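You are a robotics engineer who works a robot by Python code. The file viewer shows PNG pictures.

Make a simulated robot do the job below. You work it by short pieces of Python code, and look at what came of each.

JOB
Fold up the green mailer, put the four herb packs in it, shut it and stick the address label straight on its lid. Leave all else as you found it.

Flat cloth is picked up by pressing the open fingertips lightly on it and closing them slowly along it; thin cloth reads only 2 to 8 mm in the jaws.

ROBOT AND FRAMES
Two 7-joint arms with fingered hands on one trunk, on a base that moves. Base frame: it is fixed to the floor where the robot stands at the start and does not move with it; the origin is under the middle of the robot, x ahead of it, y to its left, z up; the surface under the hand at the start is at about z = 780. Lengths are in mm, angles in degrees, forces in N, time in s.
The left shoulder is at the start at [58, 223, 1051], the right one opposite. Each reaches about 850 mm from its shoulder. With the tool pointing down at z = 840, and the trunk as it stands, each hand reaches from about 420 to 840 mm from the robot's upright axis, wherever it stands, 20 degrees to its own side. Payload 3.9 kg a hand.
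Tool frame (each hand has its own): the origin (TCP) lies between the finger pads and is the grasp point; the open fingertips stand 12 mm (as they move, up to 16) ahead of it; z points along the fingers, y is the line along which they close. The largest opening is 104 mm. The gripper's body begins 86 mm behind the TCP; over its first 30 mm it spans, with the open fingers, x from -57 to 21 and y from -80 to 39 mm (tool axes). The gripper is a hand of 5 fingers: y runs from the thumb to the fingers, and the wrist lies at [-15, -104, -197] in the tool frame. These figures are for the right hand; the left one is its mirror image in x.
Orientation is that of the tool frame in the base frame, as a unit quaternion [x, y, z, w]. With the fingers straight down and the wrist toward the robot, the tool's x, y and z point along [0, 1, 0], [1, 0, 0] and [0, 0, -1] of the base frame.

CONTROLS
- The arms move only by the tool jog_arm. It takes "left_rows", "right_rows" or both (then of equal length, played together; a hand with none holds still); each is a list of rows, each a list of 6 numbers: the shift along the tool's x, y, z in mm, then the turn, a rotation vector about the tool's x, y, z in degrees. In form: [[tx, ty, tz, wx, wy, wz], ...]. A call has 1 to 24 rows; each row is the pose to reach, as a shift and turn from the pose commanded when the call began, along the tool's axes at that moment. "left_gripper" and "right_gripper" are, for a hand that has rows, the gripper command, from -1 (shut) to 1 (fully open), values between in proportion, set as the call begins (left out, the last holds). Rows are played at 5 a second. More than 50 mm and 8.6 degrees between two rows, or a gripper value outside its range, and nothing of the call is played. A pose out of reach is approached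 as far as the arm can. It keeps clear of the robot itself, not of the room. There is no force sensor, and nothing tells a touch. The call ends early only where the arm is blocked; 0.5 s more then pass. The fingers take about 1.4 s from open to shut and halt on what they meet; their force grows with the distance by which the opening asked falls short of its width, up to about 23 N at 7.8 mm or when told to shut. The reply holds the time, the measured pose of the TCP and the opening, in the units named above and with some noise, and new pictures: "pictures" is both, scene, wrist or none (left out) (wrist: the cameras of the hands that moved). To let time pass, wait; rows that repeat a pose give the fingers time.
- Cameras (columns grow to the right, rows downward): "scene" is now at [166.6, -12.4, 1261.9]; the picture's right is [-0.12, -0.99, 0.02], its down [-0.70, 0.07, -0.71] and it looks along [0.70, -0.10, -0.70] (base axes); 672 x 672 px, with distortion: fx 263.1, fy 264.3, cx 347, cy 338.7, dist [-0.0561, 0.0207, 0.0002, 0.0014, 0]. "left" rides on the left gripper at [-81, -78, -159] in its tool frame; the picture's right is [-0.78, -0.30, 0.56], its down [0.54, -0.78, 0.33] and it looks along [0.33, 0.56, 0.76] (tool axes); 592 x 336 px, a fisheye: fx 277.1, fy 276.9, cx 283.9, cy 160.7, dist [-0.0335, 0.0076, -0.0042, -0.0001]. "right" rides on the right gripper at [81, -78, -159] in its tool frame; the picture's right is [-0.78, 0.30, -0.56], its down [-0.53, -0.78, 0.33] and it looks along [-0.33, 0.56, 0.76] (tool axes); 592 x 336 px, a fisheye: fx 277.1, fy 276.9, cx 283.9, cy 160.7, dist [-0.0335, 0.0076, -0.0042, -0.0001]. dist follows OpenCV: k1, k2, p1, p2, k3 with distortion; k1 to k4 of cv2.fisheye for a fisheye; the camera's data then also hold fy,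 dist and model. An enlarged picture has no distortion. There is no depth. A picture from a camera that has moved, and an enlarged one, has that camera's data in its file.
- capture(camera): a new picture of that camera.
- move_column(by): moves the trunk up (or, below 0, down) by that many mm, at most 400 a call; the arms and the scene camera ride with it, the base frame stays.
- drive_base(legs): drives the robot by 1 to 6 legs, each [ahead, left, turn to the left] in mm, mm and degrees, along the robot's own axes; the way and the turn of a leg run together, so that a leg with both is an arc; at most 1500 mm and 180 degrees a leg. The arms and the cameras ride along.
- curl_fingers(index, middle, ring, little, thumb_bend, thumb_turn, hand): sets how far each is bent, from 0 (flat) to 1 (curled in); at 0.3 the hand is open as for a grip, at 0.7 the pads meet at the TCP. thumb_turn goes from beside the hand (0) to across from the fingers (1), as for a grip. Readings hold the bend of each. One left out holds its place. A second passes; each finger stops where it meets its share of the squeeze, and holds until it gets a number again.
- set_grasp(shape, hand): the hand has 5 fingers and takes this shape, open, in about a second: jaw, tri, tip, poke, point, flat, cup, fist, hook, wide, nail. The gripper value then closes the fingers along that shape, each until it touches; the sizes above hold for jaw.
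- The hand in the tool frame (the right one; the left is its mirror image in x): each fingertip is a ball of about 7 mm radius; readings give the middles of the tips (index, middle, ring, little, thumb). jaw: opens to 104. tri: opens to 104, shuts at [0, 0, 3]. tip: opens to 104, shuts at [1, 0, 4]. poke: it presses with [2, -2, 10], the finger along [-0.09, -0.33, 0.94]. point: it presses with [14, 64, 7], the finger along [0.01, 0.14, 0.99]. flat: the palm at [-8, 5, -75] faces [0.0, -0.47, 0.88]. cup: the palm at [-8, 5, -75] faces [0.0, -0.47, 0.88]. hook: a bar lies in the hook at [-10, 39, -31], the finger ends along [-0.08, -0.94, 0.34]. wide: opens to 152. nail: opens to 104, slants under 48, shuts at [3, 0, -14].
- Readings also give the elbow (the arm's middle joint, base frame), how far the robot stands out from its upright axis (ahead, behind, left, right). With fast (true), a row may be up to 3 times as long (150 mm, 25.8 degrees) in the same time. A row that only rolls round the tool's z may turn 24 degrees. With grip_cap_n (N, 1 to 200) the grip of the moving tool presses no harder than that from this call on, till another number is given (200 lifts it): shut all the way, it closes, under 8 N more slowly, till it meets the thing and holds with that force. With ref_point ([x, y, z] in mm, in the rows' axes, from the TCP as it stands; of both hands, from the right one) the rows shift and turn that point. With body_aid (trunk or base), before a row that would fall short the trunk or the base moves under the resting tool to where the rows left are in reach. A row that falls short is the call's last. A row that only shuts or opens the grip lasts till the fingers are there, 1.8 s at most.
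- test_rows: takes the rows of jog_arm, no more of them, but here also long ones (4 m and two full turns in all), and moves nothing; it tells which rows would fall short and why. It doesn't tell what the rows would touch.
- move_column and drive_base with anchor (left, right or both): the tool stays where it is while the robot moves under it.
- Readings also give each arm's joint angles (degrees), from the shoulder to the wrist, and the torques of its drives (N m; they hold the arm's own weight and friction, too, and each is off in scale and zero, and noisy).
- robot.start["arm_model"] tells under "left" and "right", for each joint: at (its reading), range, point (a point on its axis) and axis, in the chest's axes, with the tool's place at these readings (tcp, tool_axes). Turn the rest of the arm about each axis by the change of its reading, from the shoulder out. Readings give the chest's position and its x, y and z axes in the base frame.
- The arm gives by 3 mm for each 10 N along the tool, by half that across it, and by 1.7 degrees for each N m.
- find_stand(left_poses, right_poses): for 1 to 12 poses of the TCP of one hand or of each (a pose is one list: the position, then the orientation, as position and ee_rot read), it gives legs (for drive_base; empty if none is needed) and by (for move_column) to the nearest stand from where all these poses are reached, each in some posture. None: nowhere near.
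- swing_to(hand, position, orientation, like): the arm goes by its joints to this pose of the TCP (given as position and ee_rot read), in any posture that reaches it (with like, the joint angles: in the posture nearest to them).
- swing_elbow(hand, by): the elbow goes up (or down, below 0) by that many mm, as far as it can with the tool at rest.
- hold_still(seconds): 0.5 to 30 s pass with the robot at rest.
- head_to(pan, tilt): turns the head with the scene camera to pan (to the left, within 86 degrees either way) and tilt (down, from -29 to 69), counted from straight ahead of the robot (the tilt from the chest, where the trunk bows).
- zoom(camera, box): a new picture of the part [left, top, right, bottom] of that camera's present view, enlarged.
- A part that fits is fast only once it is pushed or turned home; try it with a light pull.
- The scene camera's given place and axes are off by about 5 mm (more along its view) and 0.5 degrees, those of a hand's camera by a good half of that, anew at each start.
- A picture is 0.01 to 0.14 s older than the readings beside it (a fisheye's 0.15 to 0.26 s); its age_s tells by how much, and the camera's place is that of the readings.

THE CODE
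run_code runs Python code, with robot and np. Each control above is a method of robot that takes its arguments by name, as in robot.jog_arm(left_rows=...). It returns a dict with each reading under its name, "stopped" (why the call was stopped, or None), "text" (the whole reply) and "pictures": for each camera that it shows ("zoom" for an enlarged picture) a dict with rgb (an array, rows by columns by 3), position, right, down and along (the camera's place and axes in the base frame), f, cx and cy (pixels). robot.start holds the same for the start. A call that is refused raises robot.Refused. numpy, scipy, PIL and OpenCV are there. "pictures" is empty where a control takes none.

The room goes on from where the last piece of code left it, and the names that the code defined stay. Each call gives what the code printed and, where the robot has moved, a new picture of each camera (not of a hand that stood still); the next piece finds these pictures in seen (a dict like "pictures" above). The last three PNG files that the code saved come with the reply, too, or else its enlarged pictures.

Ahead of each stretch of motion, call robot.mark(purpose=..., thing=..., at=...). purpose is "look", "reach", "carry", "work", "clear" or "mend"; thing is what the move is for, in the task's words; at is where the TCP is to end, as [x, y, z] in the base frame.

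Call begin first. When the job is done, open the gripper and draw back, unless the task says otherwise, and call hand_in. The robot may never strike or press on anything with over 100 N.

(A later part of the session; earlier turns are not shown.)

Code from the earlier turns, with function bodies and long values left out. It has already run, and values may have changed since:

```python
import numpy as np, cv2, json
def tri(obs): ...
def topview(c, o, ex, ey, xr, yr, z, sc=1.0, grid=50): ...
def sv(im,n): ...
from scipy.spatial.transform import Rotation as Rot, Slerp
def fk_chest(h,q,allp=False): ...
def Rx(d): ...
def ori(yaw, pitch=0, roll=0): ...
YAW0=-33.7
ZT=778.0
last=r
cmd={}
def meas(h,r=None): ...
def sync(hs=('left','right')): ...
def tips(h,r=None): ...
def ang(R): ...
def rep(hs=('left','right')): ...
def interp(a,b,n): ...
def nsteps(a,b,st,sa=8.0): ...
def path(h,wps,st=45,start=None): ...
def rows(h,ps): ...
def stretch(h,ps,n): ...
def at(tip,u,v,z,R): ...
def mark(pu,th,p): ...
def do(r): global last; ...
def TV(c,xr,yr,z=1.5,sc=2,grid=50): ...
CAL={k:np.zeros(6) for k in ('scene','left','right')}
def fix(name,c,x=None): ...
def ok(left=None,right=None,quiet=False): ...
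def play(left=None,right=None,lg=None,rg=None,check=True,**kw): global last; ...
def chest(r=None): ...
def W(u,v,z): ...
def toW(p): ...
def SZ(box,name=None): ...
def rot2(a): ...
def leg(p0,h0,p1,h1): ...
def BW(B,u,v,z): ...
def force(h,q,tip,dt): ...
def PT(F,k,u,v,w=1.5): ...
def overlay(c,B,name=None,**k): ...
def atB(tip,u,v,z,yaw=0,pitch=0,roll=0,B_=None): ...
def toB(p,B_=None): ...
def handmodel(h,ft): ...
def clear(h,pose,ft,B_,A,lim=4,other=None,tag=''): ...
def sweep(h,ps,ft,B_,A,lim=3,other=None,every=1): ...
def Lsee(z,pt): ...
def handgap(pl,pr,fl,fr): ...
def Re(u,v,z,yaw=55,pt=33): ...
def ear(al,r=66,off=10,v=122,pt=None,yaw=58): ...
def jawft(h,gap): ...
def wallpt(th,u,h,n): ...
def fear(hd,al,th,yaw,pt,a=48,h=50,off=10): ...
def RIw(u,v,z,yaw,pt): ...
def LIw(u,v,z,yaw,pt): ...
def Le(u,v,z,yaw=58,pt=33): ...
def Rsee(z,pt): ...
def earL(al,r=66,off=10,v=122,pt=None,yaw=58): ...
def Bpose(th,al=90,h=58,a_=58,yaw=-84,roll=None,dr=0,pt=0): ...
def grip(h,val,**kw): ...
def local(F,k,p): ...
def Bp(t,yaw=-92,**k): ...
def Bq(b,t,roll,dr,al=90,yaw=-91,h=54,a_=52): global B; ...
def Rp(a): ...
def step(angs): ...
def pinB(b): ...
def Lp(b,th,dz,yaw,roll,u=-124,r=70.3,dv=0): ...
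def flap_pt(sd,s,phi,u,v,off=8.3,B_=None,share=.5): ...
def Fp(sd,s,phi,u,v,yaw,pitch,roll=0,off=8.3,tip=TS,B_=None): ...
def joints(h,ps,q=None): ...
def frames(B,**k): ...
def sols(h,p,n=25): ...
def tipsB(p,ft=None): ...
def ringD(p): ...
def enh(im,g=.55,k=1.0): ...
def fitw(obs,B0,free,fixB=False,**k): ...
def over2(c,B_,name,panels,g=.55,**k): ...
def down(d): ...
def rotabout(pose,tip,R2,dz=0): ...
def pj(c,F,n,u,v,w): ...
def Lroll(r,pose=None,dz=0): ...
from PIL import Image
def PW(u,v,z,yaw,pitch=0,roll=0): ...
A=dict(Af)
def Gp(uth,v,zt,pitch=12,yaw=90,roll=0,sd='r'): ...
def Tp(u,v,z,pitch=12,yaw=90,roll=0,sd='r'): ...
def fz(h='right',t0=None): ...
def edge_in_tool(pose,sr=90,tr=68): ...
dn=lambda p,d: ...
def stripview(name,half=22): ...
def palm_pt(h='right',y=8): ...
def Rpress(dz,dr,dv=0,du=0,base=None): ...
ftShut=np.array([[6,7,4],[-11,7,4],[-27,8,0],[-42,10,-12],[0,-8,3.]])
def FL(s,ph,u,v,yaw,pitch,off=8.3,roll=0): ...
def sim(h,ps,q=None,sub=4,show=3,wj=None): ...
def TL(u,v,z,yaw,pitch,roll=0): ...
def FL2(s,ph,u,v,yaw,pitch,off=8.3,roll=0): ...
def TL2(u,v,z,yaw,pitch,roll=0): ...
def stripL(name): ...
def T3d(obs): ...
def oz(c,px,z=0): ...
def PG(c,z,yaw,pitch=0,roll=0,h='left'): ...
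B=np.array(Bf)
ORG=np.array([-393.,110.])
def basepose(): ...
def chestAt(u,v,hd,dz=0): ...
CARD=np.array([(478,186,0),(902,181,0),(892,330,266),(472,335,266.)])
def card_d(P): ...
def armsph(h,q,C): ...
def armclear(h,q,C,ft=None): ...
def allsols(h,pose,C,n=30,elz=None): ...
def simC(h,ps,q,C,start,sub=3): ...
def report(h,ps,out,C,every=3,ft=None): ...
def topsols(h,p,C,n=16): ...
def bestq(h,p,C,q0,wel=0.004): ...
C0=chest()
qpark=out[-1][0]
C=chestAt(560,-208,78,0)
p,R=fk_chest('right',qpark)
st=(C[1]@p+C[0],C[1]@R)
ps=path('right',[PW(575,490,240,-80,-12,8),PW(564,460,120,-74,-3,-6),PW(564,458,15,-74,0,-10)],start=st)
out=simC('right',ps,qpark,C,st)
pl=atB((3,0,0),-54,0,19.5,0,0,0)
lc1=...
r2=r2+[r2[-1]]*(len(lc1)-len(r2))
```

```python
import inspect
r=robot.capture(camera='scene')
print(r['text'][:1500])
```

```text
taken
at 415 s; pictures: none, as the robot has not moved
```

```python
r=robot.capture(camera='scene'); c0=r['pictures']['scene']
Image.fromarray(c0['rgb']).resize((1008,1008)).save('s.png')
z=SZ([250,230,470,450],'z.png')
r=robot.capture(camera='left'); Image.fromarray(r['pictures']['left']['rgb']).resize((1184,672)).save('l.png')
rep()
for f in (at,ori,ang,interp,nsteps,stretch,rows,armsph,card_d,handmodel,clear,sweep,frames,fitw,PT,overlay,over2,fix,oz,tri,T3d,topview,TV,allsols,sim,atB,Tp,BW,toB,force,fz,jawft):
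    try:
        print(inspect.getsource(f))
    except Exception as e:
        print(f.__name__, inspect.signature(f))
print(A,B)
```

```text
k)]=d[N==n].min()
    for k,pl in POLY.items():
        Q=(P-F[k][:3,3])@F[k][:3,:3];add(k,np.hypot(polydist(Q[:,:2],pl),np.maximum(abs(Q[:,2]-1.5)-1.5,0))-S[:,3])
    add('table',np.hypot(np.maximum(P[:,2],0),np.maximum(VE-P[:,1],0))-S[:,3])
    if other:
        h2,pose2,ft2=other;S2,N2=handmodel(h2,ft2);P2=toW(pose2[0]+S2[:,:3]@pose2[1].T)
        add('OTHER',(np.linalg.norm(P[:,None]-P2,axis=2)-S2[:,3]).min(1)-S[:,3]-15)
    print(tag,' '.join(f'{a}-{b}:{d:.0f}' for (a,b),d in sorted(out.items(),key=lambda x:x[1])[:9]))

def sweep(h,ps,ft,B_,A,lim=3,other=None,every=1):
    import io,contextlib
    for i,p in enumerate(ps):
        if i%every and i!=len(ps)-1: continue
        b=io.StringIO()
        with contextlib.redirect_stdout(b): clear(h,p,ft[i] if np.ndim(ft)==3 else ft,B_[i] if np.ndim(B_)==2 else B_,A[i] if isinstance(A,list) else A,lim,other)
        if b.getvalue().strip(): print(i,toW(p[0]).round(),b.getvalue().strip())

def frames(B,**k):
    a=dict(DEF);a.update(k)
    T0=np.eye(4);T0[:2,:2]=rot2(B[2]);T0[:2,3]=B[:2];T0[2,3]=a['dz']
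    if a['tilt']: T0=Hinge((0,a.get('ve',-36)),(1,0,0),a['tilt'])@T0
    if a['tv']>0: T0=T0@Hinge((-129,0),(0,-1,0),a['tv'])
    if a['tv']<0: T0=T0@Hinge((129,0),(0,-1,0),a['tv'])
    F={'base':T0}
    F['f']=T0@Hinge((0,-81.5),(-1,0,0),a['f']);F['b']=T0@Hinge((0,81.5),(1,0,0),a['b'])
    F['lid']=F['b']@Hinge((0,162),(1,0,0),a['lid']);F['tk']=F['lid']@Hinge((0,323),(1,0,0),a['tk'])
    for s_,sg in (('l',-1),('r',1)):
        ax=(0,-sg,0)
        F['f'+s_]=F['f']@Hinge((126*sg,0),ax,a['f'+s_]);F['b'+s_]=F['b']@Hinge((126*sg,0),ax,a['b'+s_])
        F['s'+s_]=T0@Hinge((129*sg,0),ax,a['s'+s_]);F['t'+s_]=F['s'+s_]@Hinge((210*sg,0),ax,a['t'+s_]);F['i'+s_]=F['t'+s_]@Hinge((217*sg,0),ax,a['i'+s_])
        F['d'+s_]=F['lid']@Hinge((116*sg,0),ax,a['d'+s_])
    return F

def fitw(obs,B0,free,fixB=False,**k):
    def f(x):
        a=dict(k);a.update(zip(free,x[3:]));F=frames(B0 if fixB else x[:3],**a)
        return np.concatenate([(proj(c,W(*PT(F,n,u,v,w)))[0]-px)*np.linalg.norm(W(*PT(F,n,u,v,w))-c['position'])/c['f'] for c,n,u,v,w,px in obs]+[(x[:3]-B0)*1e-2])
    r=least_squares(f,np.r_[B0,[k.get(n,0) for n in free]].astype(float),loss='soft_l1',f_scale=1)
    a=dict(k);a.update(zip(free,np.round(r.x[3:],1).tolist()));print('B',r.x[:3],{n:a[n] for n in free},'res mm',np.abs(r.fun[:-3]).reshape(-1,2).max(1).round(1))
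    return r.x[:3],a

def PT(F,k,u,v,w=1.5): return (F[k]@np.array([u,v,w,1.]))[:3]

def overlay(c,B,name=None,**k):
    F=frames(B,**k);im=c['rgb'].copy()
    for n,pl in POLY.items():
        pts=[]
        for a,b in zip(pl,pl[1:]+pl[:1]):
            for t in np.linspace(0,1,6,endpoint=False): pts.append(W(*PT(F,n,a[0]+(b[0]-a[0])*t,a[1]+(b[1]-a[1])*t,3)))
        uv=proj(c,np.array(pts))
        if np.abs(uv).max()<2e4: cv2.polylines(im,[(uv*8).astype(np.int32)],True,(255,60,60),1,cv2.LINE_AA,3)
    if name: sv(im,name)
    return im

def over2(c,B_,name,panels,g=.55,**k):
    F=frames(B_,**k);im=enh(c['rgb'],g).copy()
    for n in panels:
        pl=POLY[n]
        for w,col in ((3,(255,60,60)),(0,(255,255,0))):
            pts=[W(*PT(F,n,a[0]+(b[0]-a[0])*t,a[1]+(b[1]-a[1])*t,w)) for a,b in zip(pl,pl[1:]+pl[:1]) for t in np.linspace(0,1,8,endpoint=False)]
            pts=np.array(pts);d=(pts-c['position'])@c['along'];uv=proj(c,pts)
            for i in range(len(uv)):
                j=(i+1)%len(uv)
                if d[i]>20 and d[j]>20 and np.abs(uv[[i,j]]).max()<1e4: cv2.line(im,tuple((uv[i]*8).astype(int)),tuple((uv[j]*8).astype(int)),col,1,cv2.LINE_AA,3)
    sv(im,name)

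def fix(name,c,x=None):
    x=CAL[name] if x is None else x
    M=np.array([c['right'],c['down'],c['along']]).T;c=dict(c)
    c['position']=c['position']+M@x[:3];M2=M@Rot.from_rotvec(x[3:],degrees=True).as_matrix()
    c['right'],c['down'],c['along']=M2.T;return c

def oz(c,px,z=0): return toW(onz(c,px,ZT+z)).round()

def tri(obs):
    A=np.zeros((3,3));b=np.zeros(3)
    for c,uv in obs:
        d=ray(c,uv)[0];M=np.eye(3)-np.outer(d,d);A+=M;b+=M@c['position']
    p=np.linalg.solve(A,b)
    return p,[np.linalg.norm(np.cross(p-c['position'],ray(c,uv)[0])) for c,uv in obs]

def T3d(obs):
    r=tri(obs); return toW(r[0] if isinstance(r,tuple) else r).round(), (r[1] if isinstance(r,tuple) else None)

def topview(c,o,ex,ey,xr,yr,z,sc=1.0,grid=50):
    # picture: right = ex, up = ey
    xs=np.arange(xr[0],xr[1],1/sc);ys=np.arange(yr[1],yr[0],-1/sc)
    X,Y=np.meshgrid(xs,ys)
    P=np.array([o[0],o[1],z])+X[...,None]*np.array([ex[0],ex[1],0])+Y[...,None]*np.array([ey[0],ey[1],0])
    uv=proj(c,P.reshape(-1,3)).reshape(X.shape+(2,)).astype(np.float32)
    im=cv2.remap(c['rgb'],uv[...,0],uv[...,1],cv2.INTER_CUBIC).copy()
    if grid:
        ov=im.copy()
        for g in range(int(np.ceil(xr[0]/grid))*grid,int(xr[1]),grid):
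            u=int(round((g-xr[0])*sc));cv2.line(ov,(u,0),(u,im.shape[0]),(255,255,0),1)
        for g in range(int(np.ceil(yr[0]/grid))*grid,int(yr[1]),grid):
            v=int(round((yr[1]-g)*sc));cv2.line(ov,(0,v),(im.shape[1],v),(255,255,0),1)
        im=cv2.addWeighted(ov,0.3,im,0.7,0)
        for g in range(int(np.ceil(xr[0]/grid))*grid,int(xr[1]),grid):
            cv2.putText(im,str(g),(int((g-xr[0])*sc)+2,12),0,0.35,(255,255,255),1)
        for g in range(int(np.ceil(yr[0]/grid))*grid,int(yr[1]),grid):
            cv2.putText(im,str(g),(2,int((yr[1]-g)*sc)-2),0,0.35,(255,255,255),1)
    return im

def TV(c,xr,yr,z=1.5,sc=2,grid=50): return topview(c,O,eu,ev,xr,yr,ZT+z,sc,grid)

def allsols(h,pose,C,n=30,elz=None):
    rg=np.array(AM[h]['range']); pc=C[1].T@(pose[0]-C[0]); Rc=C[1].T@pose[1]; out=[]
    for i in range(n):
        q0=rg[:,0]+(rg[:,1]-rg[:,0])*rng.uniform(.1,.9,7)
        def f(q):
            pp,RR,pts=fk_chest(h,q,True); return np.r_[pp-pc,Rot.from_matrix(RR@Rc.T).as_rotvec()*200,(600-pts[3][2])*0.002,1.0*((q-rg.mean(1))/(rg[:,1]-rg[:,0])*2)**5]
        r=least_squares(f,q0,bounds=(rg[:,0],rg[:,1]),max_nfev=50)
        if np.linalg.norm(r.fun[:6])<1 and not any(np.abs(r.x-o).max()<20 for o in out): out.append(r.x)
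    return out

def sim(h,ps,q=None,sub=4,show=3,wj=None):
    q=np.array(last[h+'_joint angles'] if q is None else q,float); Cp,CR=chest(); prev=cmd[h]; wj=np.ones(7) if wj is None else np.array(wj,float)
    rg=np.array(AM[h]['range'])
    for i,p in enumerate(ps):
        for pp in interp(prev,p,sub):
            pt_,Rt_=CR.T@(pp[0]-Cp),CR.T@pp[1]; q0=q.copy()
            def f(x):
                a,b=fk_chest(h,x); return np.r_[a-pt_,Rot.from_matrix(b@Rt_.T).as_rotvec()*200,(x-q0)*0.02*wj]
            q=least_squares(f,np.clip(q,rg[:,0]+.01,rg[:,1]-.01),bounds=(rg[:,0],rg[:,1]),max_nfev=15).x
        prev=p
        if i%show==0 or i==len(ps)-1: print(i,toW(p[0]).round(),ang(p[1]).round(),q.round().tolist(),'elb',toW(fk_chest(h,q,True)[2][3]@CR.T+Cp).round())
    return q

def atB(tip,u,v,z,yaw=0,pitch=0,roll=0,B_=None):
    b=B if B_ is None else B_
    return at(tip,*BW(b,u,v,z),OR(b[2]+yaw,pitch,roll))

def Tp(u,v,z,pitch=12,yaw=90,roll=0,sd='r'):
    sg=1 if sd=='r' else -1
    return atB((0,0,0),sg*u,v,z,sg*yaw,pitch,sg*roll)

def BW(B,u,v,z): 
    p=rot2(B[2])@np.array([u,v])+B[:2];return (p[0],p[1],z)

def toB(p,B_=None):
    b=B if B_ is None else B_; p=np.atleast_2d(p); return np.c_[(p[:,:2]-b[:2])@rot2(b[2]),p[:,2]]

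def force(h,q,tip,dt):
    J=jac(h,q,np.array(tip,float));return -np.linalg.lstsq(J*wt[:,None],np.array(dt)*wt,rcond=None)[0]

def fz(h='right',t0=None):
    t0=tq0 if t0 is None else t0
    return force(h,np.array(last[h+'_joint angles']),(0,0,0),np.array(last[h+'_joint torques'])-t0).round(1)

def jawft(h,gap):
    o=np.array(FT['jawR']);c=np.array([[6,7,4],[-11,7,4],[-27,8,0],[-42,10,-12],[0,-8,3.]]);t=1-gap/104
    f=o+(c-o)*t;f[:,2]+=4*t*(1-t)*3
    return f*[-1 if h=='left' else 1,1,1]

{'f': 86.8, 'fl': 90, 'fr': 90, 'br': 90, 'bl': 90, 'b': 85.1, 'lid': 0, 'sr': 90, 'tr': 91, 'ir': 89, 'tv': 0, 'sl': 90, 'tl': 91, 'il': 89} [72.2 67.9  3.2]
at 415 s; pictures: s.png, z.png, l.png
```

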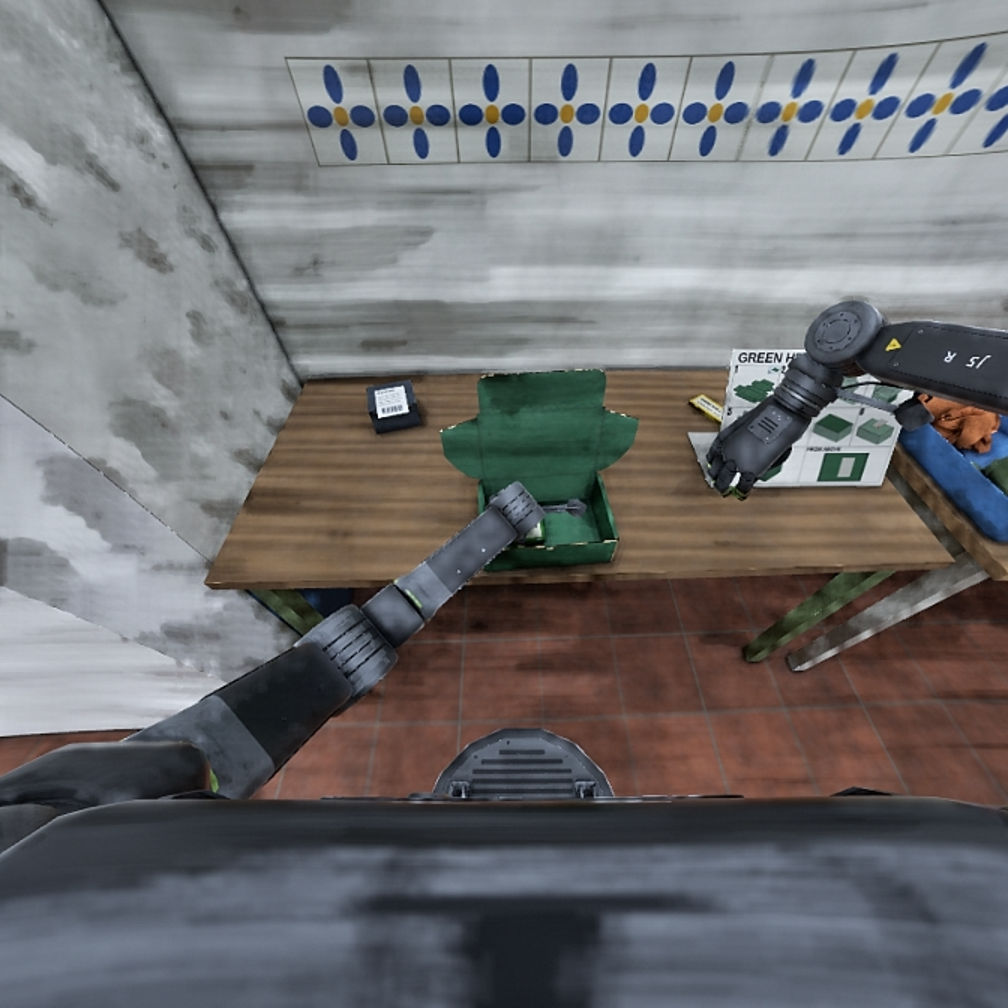

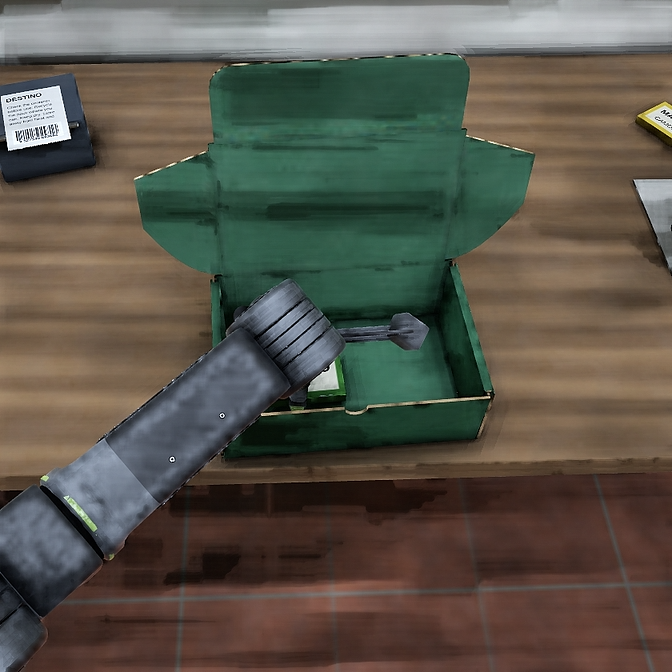

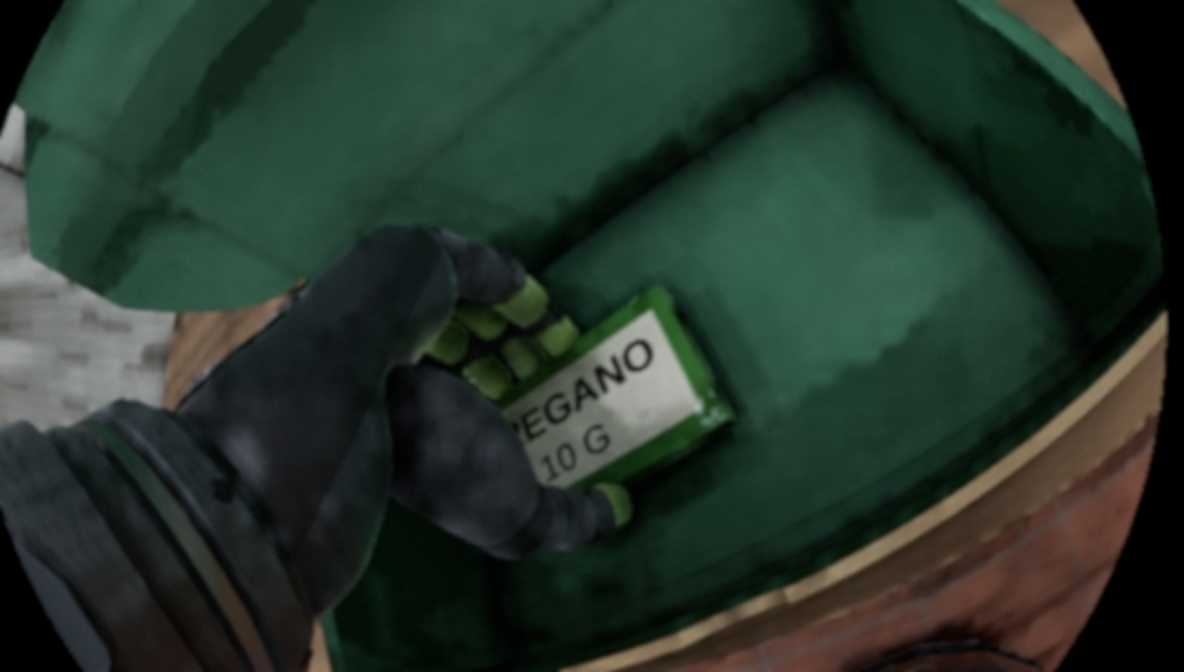

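```python
p0,R0=cmd['left']; print(toW(p0),ang(R0),toW(meas('left')[0]))
a=(p0+np.array([0,0,-2.]),R0)
mark('carry','herb pack (oregano)',a[0])
play(left=[a],check=False)
end=PW(-200,-130,265,3,0,0)
mark('clear','herb pack (oregano)',end[0])
play(left=[a],lg=0.35,check=False)
rep()
w=toW(p0)
ps=path('left',[(W(w[0],w[1],45),R0,15),(W(w[0]-5,w[1]-5,150),R0,40),(W(w[0]-50,w[1]-70,215),R0,45),end])
print(ok(left=ps))
sweep('left',ps,jawft('left',70),B,A,lim=6)
```

```text
[21.3 65.  19.5] [ 3.2 -0.   0. ] [20.9 66.1 19.9]
t 416.6 stopped None
left tcp [20.1 65.5 17.7] ypr [ 3.1 -0.3  0.2] err [-1.1  0.5  0.2] gap 72.2 bend [0.43, 0.43, 0.43, 0.44, 0.42, 0.99]
   tips [[23.1, 107.7, 14.0], [6.8, 106.8, 14.2], [-9.5, 107.3, 17.2], [-24.9, 105.5, 29.9], [21.7, 22.7, 14.8]]
   q [35.1, 0.4, -48.7, 65.7, -3.3, -66.5, 53.8] elb [-196.3 -263.7  233. ] tq [18.86, -4.74, 2.86, 5.93, -0.27, 0.57, -0.01]
right tcp [344.5 -46.7 255.1] ypr [117.8  -9.9  -0.1] err [-0.5 -1.7  0.1] gap 0.2 bend [0.72, 0.7, 0.71, 0.71, 0.73, 1.0]
   tips [[349.1, -52.3, 252.2], [335.2, -38.0, 250.1], [328.3, -24.1, 255.2], [318.2, -13.7, 265.9], [340.9, -46.7, 255.8]]
   q [105.6, 54.4, -118.3, 82.4, -51.4, 79.6, 79.0] elb [ 494.4 -281.6  540.9] tq [13.66, -2.54, 6.5, -2.03, 0.49, 0.16, 0.05]
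left left hand would fall short: row 13 (row 13: joint 4 at its end (1 is at the shoulder); short by 9.0 mm and 0.0 degrees; the last pose is in reach with the trunk moved by -150.0 mm; with body_aid the robot looks for a place from which the rows are in reach)
False
at 417 s; pictures: scene, left
```

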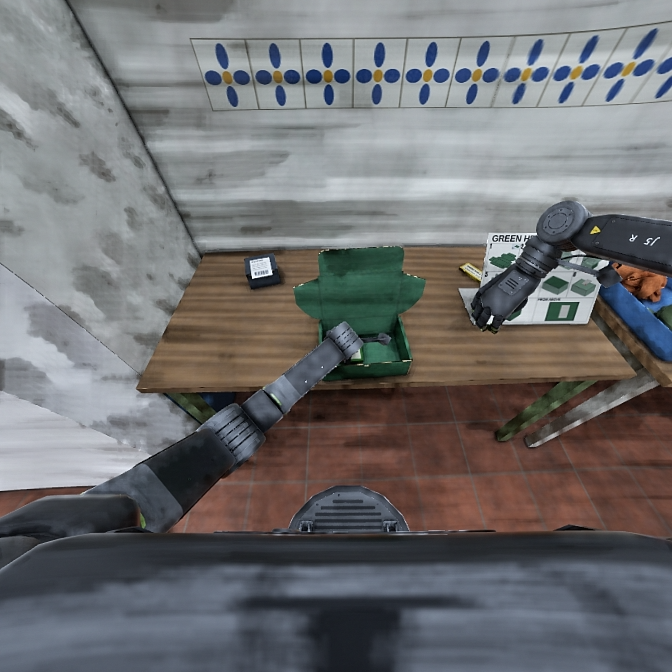

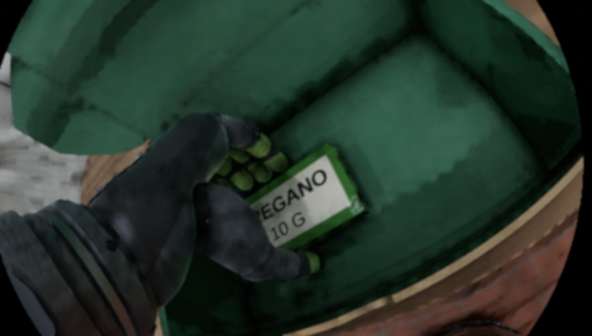

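```python
print(last['text'])
end=PW(-190,-80,235,3,0,0)
psL=path('left',[(W(w[0],w[1],45),R0,15),(W(w[0]-5,w[1]-5,150),R0,40),(W(w[0]-50,w[1]-50,205),R0,45),end])
print(ok(left=psL)); sweep('left',psL,jawft('left',70),B,A,lim=6)
print(CARD)
```

```text
time_s: 416.6
left_position: [227.1, -242.9, 797.0]
left_ee_rot: [0.817, 0.577, 0.0, -0.003]
left_finger_gap: 72.2
left_shape: jaw
left_bend: [0.43, 0.43, 0.43, 0.44, 0.42, 0.99]
left_fingertips: [[-5.3, 41.9, 3.5], [11.0, 41.9, 3.3], [27.3, 43.3, 0.4], [42.8, 42.3, -12.3], [0.8, -42.8, 3.1]]
left_joint angles: [35.1, 0.4, -48.7, 65.7, -3.3, -66.5, 53.8]
left_joint torques: [18.86, -4.74, 2.86, 5.93, -0.27, 0.57, -0.01]
left_elbow: [6.8, 83.8, 1012.3]
right_position: [-1.6, -498.9, 1034.4]
right_ee_rot: [-0.044, 0.995, -0.086, 0.005]
right_finger_gap: 0.2
right_shape: jaw
right_bend: [0.72, 0.7, 0.71, 0.71, 0.73, 1.0]
right_fingertips: [[7.1, -0.9, 3.1], [-12.1, 5.0, 4.2], [-27.6, 3.7, -0.7], [-41.5, 6.0, -11.9], [-1.7, 3.0, -1.2]]
right_joint angles: [105.6, 54.4, -118.3, 82.4, -51.4, 79.6, 79.0]
right_joint torques: [13.66, -2.54, 6.5, -2.03, 0.49, 0.16, 0.05]
right_elbow: [-276.1, -546.6, 1320.2]
left joints allow a turn about the tool's z of: [90.0, -40.0]
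trunk travel left (down, up): [-386.0, 5.0]
robot x, y, heading: [-270.7, -19.7, -24.5]
stands out: [613.0, 304.0, 287.0, 555.0]
chest position: [-294.9, -13.0, 1272.6]
chest axes: [[0.9107, -0.413, -0.002], [0.413, 0.9107, 0.0018], [0.0011, -0.0024, 1.0]]
head pan, tilt: [0.1, 52.0]
True
[[478. 186.   0.]
 [902. 181.   0.]
 [892. 330. 266.]
 [472. 335. 266.]]
at 417 s; pictures: scene
```

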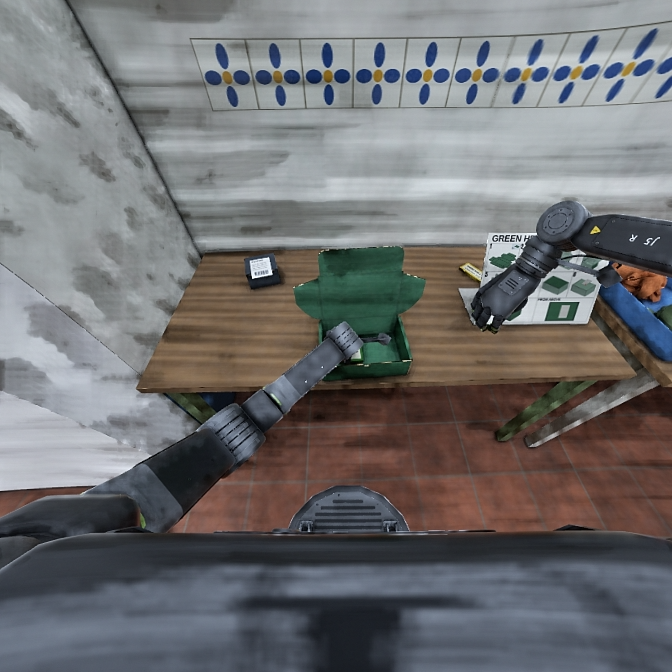

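```python
mark('clear','herb pack (oregano)',end[0])
play(left=psL,check=False); rep()
z=SZ([290,270,440,420],'z.png')
C2=chestAt(560,-208,78)
print(toW(C2[0]))
side=PW(745,-385,320,193,-22,22)
for q in allsols('right',side,chest()): print(q.round(), armsph('right',q,chest())[1].round())
```

```text
t 419.8 stopped None
left tcp [-189.7  -78.6  235.7] ypr [ 3.1 -0.3  0.2] err [0.3 1.4 0.7] gap 72.5 bend [0.43, 0.43, 0.43, 0.44, 0.42, 0.99]
   tips [[-186.7, -36.5, 232.0], [-203.0, -37.4, 232.2], [-219.3, -36.9, 235.2], [-234.1, -36.8, 247.7], [-188.2, -121.4, 232.8]]
   q [27.1, 41.0, -29.2, 134.3, 27.4, -103.1, 50.6] elb [-418.6 -320.6  275. ] tq [13.39, 5.45, 4.51, 3.0, -0.31, 0.5, -0.04]
right tcp [344.2 -46.5 255. ] ypr [117.8  -9.9  -0.1] err [-0.8 -1.5  0. ] gap 0.2 bend [0.72, 0.7, 0.71, 0.71, 0.73, 1.0]
   tips [[348.8, -52.1, 252.1], [334.9, -37.8, 250.0], [328.0, -23.9, 255.1], [317.9, -13.5, 265.8], [340.6, -46.5, 255.7]]
   q [105.5, 54.3, -118.3, 82.1, -51.3, 79.8, 78.9] elb [ 493.2 -281.6  538.8] tq [14.09, -2.82, 6.46, -2.0, 0.51, 0.13, 0.11]
[ 585.9 -210.7  491.3]
[ 77.  29.  81. 103. -73. -83.  39.] [ 415. -209.  430.]
[ 23. 135. -71. 103. -82.  49. -29.] [ 473. -561.  696.]
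[ 145.   31.  102.  103.   36.   22. -116.] [ 419. -319.  712.]
[ 15. 137. -71. 103. 104. -42. 150.] [ 466. -535.  713.]
[ 69. 127. -78. 103.  74. -81. 149.] [ 501. -648.  561.]
[ -57.   55.   84.  103.   47. -111.  133.] [ 507. -624.  397.]
[ -6. 143. -72. 103. -49.  25. -46.] [ 445. -447.  739.]
[ -59.   55.   85.  103. -132.  110.  -46.] [ 507. -627.  401.]
[112.  27.  92. 103. -98. -49.  37.] [ 405. -216.  598.]
[ 131.   28.   98.  103.   62.   31. -135.] [ 411. -268.  673.]
[166.  35. 107. 103. 148. -21. 121.] [ 438. -412.  739.]
[  83.   28.   83.  103.  102.   76. -142.] [ 411. -201.  461.]
at 420 s; pictures: scene, left, z.png
```

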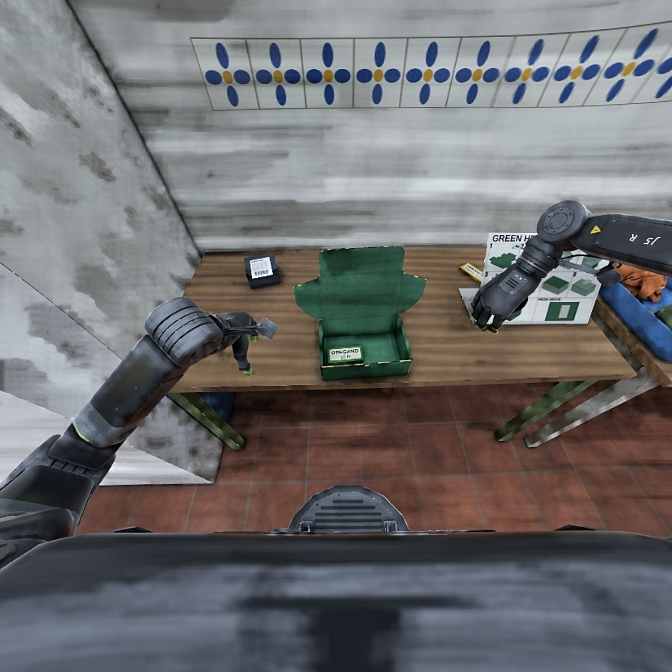

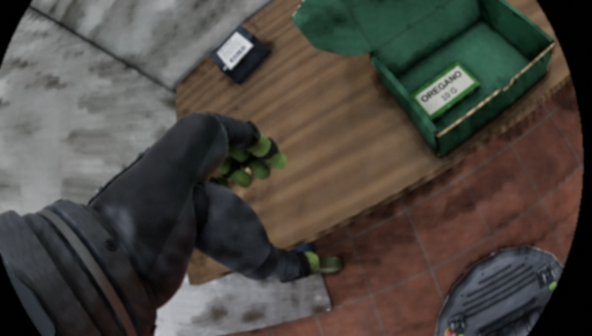

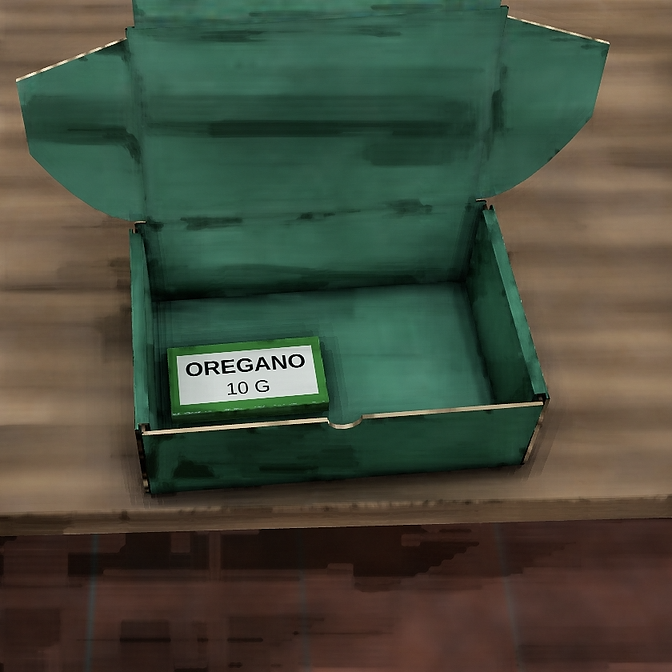

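```python
q0=np.array([40,100,-75,85,-95,75,-35.])
for nm,p in (('yellow',PG((564,458),15,-74,0,-10,'right')),('yellow0',PG((564,458),15,-57.5,0,0,'right')),('purple',PG((704,488),15,-92,0,0,'right')),('blue',PG((830,500),15,-90,0,0,'right')),('hi',PW(594,536,320,-87,-22,22)),('hi2',PW(600,470,320,-80,-20,20))):
    q,e=bestq('right',p,C2,q0); S,el,wr=armsph('right',q,C2)
    print(nm,q.round(),round(e,1),'el',el.round(),'wr',wr.round(),armclear('right',q,C2))
```

```text
yellow [  83.   78. -147.   71.  -84.   65.  -37.] 0.0 el [582. 342. 465.] wr [457. 451. 211.] (np.float64(36.005175767995944), np.float64(74.29403495335995), 'wrist', np.float64(91.06736715228283))
yellow0 [  87.   86. -147.   88. -115.   62.  -24.] 0.0 el [628. 341. 473.] wr [482. 392. 212.] (np.float64(-1.8746451011717298), np.float64(21.187262424221558), 'wrist', np.float64(150.30519530334976))
purple [ 18.  90. -90.  69. -82.  55. -30.] 0.0 el [656. 337. 474.] wr [599. 480. 212.] (np.float64(53.73507007216538), np.float64(100.72031368106676), 'wrist', np.float64(58.139455602082535))
blue [  14.   89. -111.   60.  -58.   35.  -51.] 0.0 el [663. 335. 466.] wr [726. 488. 212.] (np.float64(56.019766334685535), np.float64(109.99084228491301), 'wrist', np.float64(49.058142310472135))
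hi [ 50. 129. -74. 103. -97.  69. -28.] 0.0 el [788. 246. 621.] wr [576. 438. 520.] (np.float64(219.67678052304296), np.float64(154.03329528943638), 'littleP', np.float64(93.28607714940188))
hi2 [ 53. 137. -75. 117. -99.  70. -28.] 0.0 el [816. 212. 632.] wr [585. 376. 523.] (np.float64(205.1326308159143), np.float64(103.37200623242437), 'littleM', np.float64(155.16840912819578))
at 420 s; pictures: none, as the robot has not moved
```

```python
def toC(p,Ca,Cb):
    return (Cb[0]+Cb[1]@(Ca[1].T@(p[0]-Ca[0])), Cb[1]@Ca[1].T@p[1])
hov=PW(590,500,325,-82,-20,20)
qh,e=bestq('right',hov,C2,np.array([40,125,-75,103,-95,70,-28.])); print(qh.round(),e,armsph('right',qh,C2)[1].round())
side=toC(hov,C2,chest()); print(toW(side[0]).round(),ang(side[1]).round())
for nm,p in (('yellow',PG((564,458),15,-74,0,-10,'right')),('purple',PG((704,488),15,-92,0,0,'right')),('blue',PG((830,500),15,-90,0,0,'right'))):
    ps=path('right',[(p[0]+[0,0,110],p[1]),p],start=hov)
    for qq in (qh,np.array([25,135,-72,108,-85,52,-28.])):
        out=simC('right',ps,qq,C2,hov); print(nm); report('right',ps,out,C2,every=4)
x,y,h0=last['robot x, y, heading']; p1=W(560,-208,0)[:2]; lg_=leg((x,y),h0,p1,78+YAW0); print(lg_)
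u0,v0,hd0=basepose()
pp=np.array([x,y]);hh=h0
for i in range(11):
    w_=toW([pp[0],pp[1],ZT]); Ci=chestAt(w_[0],w_[1],hh-YAW0)
    print(w_[:2].round(),round(hh-YAW0),'R',toW(toC(side,chest(),Ci)[0]).round(),'L',toW(toC(cmd['left'],chest(),Ci)[0]).round(),[round(x_) for x_ in armclear('right',qh,Ci)[:2]])
    for k in range(20):
        pp=pp+rot2(hh+lg_[2]/400)@np.array(lg_[:2])/200; hh+=lg_[2]/200
```

```text
[ 45. 134. -72. 110. -95.  67. -29.] 1.750644012546776e-05 [788. 230. 647.]
[ 708. -384.  325.] [-162.  -20.   20.]
yellow
   [585. 492. 285.] -79 [41, 128, -72, 108, -95, 70, -29] elb [765. 256. 634.] clr [186, 113] e 0.0
   [563. 461. 124.] -74 [32, 96, -72, 86, -97, 86, -37] elb [665. 335. 509.] clr [74, 74] e 0.0
   [563. 461.  14.] -74 [27, 82, -76, 71, -99, 76, -37] elb [627. 336. 435.] clr [30, 74] e 0.0
worst clr 30 margin 19 maxerr 0.0 maxstep 9
yellow
   [585. 492. 285.] -79 [22, 132, -68, 108, -85, 55, -29] elb [715. 251. 686.] clr [186, 113] e 0.0
   [563. 461. 124.] -74 [8, 98, -52, 86, -93, 82, -37] elb [653. 336. 522.] clr [74, 74] e 0.0
   [563. 461.  14.] -74 [8, 80, -52, 71, -103, 80, -38] elb [639. 333. 424.] clr [26, 74] e 0.0
worst clr 26 margin 15 maxerr 0.0 maxstep 11
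purple
   [609. 498. 292.] -83 [43, 131, -76, 108, -95, 67, -28] elb [778. 243. 640.] clr [191, 117] e 0.0
   [685. 492. 158.] -90 [38, 113, -91, 91, -91, 67, -29] elb [725. 303. 579.] clr [108, 95] e 0.0
   [704. 491.  15.] -92 [33, 90, -105, 69, -82, 55, -30] elb [656. 337. 473.] clr [54, 101] e 0.0
worst clr 54 margin 16 maxerr 0.0 maxstep 7
purple
   [609. 498. 292.] -83 [24, 134, -72, 108, -85, 53, -28] elb [726. 239. 691.] clr [191, 117] e 0.0
   [685. 492. 158.] -90 [17, 114, -81, 91, -83, 58, -29] elb [687. 309. 602.] clr [108, 95] e 0.0
   [704. 491.  15.] -92 [14, 90, -86, 69, -82, 55, -30] elb [656. 337. 474.] clr [54, 101] e 0.0
worst clr 54 margin 13 maxerr 0.0 maxstep 7
blue
   [624. 500. 296.] -83 [45, 133, -78, 108, -95, 65, -31] elb [787. 232. 643.] clr [195, 120] e 0.0
   [761. 502. 182.] -87 [45, 123, -102, 92, -93, 58, -39] elb [768. 270. 603.] clr [123, 103] e 0.0
   [830. 503.  52.] -90 [52, 99, -136, 67, -74, 43, -46] elb [699. 325. 504.] clr [73, 102] e 0.0
   [830. 503.  15.] -90 [47, 88, -146, 60, -55, 34, -52] elb [658. 336. 466.] clr [56, 110] e 0.0
worst clr 56 margin 1 maxerr 0.0 maxstep 19
blue
   [624. 500. 296.] -83 [26, 136, -75, 108, -85, 51, -31] elb [735. 231. 695.] clr [195, 120] e 0.0
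   [761. 502. 182.] -87 [26, 121, -97, 92, -83, 47, -39] elb [721. 285. 628.] clr [123, 103] e 0.0
   [830. 503.  52.] -90 [28, 97, -119, 67, -66, 38, -48] elb [679. 331. 504.] clr [75, 102] e 0.0
   [830. 503.  15.] -90 [26, 89, -123, 60, -57, 35, -51] elb [661. 335. 466.] clr [56, 110] e 0.0
worst clr 56 margin 11 maxerr 0.0 maxstep 9
[-138.6778920741169, -655.2657698576234, 79.81439127487593]
[   6. -480.] -2 R [ 708. -384.  325.] L [-190.  -80.  235.] [698, 607]
[  72. -491.] 6 R [ 754. -299.  325.] L [-178. -122.  235.] [635, 535]
[ 139. -493.] 14 R [ 788. -208.  325.] L [-160. -163.  235.] [566, 460]
[ 206. -486.] 22 R [ 808. -114.  325.] L [-136. -200.  235.] [494, 382]
[ 270. -470.] 30 R [816. -17. 325.] L [-107. -234.  235.] [422, 303]
[ 332. -444.] 38 R [810.  79. 325.] L [ -75. -264.  235.] [353, 225]
[ 390. -411.] 46 R [790. 174. 325.] L [ -38. -288.  235.] [292, 149]
[ 443. -370.] 54 R [758. 265. 325.] L [   2. -308.  235.] [244, 68]
[ 489. -321.] 62 R [713. 351. 325.] L [  44. -321.  235.] [215, 21]
[ 529. -267.] 70 R [657. 430. 325.] L [  88. -329.  235.] [207, 62]
[ 560. -208.] 78 R [590. 500. 325.] L [ 132. -330.  235.] [217, 130]
at 420 s; pictures: none, as the robot has not moved
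```

```python
hov=PW(590,505,345,-82,-20,20)
qh,e=bestq('right',hov,C2,np.array([38,130,-72,108,-92,62,-28.])); print(qh.round(),e,armsph('right',qh,C2)[1].round())
side=toC(hov,C2,chest())
mark('reach','herb pack (camomile)',side[0])
try:
    do(robot.swing_to(hand='right',position=side[0].tolist(),orientation=Rot.from_matrix(side[1]).as_quat().tolist(),like=qh.tolist()))
    sync(['right']); rep(); print(last['stands out'],last['trunk travel left (down, up)'])
except robot.Refused as ex: print('refused',ex)
```

```text
[ 39. 136. -68. 108. -89.  65. -32.] 1.3023591750066795e-05 [776. 223. 669.]
t 423.7 stopped None
left tcp [-189.   -80.7  235. ] ypr [ 3.1 -0.1  0.2] err [ 1.  -0.7  0. ] gap 72.5 bend [0.43, 0.43, 0.43, 0.44, 0.42, 0.99]
   tips [[-186.1, -38.6, 231.4], [-202.3, -39.5, 231.7], [-218.7, -39.0, 234.6], [-233.4, -38.9, 247.2], [-187.5, -123.5, 232.0]]
   q [27.3, 41.4, -29.8, 134.2, 27.4, -102.6, 51.1] elb [-422.  -324.4  276.5] tq [13.11, 6.52, 4.73, 3.41, -0.31, 0.58, 0.01]
right tcp [ 712.6 -382.7  345. ] ypr [-162.   -19.9   20. ] err [0. 0. 0.] gap 0.2 bend [0.72, 0.7, 0.71, 0.71, 0.73, 1.0]
   tips [[719.2, -378.5, 345.0], [704.6, -388.7, 335.6], [689.2, -394.2, 335.0], [675.5, -404.9, 339.4], [712.0, -386.3, 344.5]]
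   q [39.8, 135.6, -68.3, 108.6, -89.9, 65.7, -31.2] elb [ 470.5 -616.1  668. ] tq [-2.91, 10.32, 5.25, -4.14, -0.44, 0.23, 0.11]
[461.0, 306.0, 507.0, 723.0] [-386.0, 5.0]
at 424 s; pictures: scene, right
```

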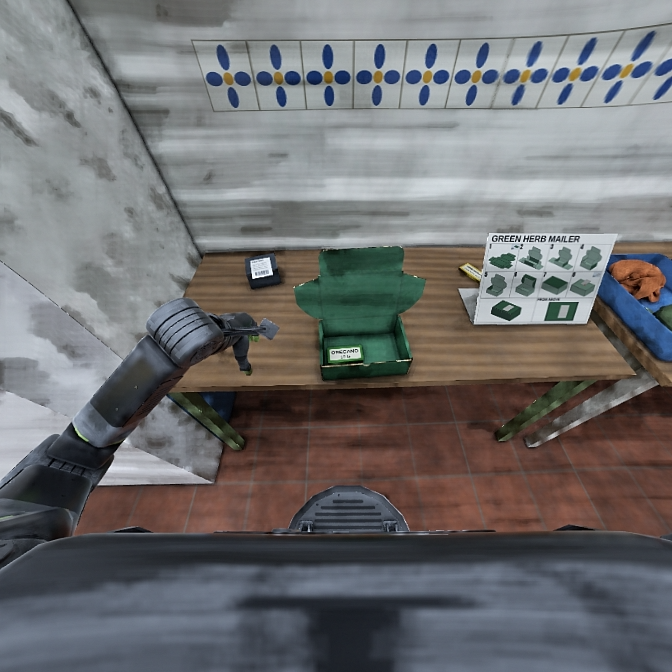

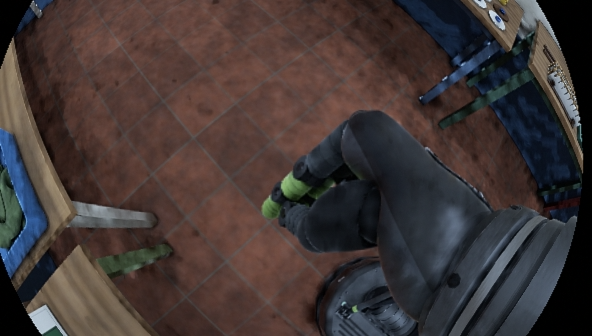

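```python
zcard=SZ([465,220,625,340],'card.png')
x,y,h0=last['robot x, y, heading']; lg_=leg((x,y),h0,W(560,-210,0)[:2],78+YAW0); print(lg_)
mark('reach','herb pack (camomile)',hov[0])
do(robot.drive_base(legs=[lg_])); sync(); rep(); print(basepose(),last['stands out'])
print(last['text'][:300])
```

```text
[-140.4914414857776, -653.8973366891221, 79.81439127487593]
t 428.0 stopped None
left tcp [ 142.6 -328.3  235. ] ypr [82.3 -0.1  0.2] err [0. 0. 0.] gap 72.5 bend [0.43, 0.43, 0.43, 0.44, 0.42, 0.99]
   tips [[101.8, -317.4, 231.4], [99.6, -333.6, 231.7], [96.0, -349.6, 234.7], [93.2, -364.0, 247.2], [184.9, -334.8, 231.9]]
   q [27.2, 41.6, -29.6, 134.1, 27.6, -102.5, 51.0] elb [ 337.8 -596.7  277.6] tq [13.54, 5.65, 4.67, 3.47, -0.35, 0.53, 0.01]
right tcp [607.7 503.7 345.5] ypr [-82.7 -19.9  20. ] err [0. 0. 0.] gap 0.2 bend [0.72, 0.7, 0.71, 0.71, 0.73, 1.0]
   tips [[604.8, 511.0, 345.5], [612.1, 494.8, 336.1], [614.6, 478.7, 335.5], [622.7, 463.2, 339.9], [611.1, 502.5, 345.0]]
   q [39.8, 135.7, -68.2, 108.6, -89.8, 65.8, -31.1] elb [794.6 222.2 669.4] tq [-2.16, 10.16, 5.09, -3.99, -0.49, 0.05, -0.01]
(np.float64(571.0000349323153), np.float64(-205.7941729859601), np.float64(77.58560872512406)) [461.0, 305.0, 509.0, 722.0]
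time_s: 428.0
left_position: [-183.5, -204.0, 1014.3]
left_ee_rot: [0.262, 0.965, 0.0, -0.002]
left_finger_gap: 72.5
left_shape: jaw
left_bend: [0.43, 0.43, 0.43, 0.44, 0.42, 0.99]
left_fingertips: [[-5.3, 41.9, 3.5], [11.0, 41.9, 3.3], [27.3, 43.3, 0.4], [42.1, 44.2, -12.1], [0.8, -42.8, 3.1]]
left
at 428 s; pictures: scene, right, left, card.png
```

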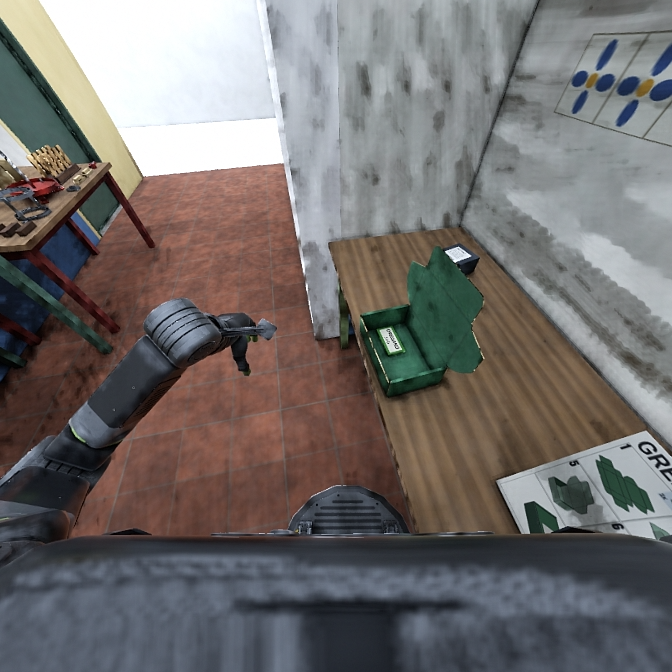

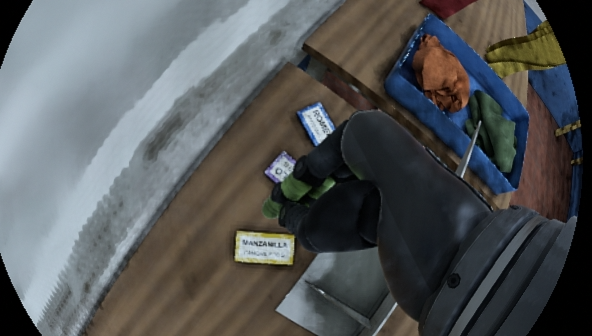

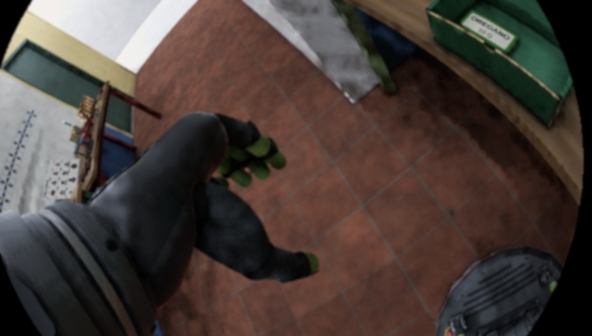

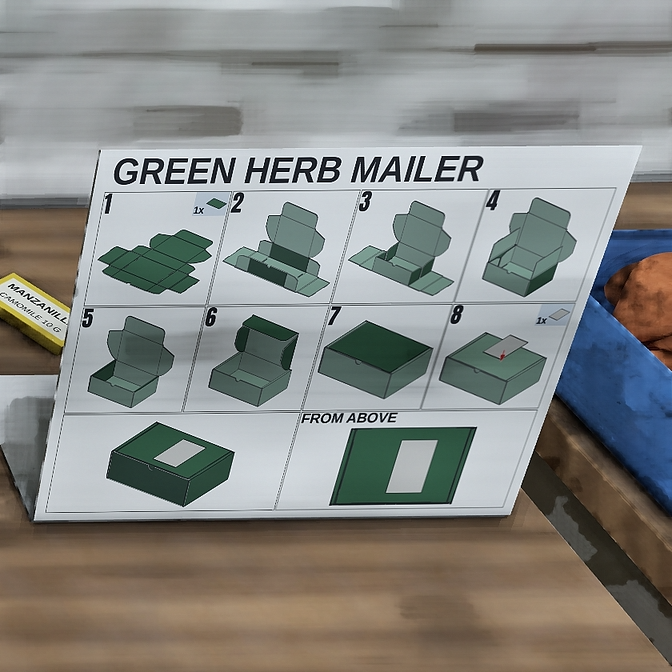

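```python
print(CAL.keys(), {k:np.round(v,2).tolist() for k,v in CAL.items()})
cr=fix('right',robot.capture(camera='right')['pictures']['right'])
zr=fix('right',robot.zoom(camera='right',box=[200,80,420,336])['pictures']['zoom'])
print(zr['rgb'].shape)
sv(zr['rgb'],'a.png')
sv(TV(zr,(450,950),(300,620),15,2,50),'b.png')
zs=SZ([330,220,530,420]); over2(zs,B,'c.png',['f','sr','sl','b','lid','dr','dl','tk'],g=.8,**A)
```

```text
dict_keys(['scene', 'left', 'right']) {'scene': [-2.69, -2.75, -2.51, -0.06, 0.15, 0.23], 'left': [3.01, 1.79, -7.19, -0.08, -0.08, 0.09], 'right': [-0.76, -1.17, 0.33, -0.33, 0.18, -0.18]}
(592, 592, 3)
at 428 s; pictures: a.png, b.png, c.png
```

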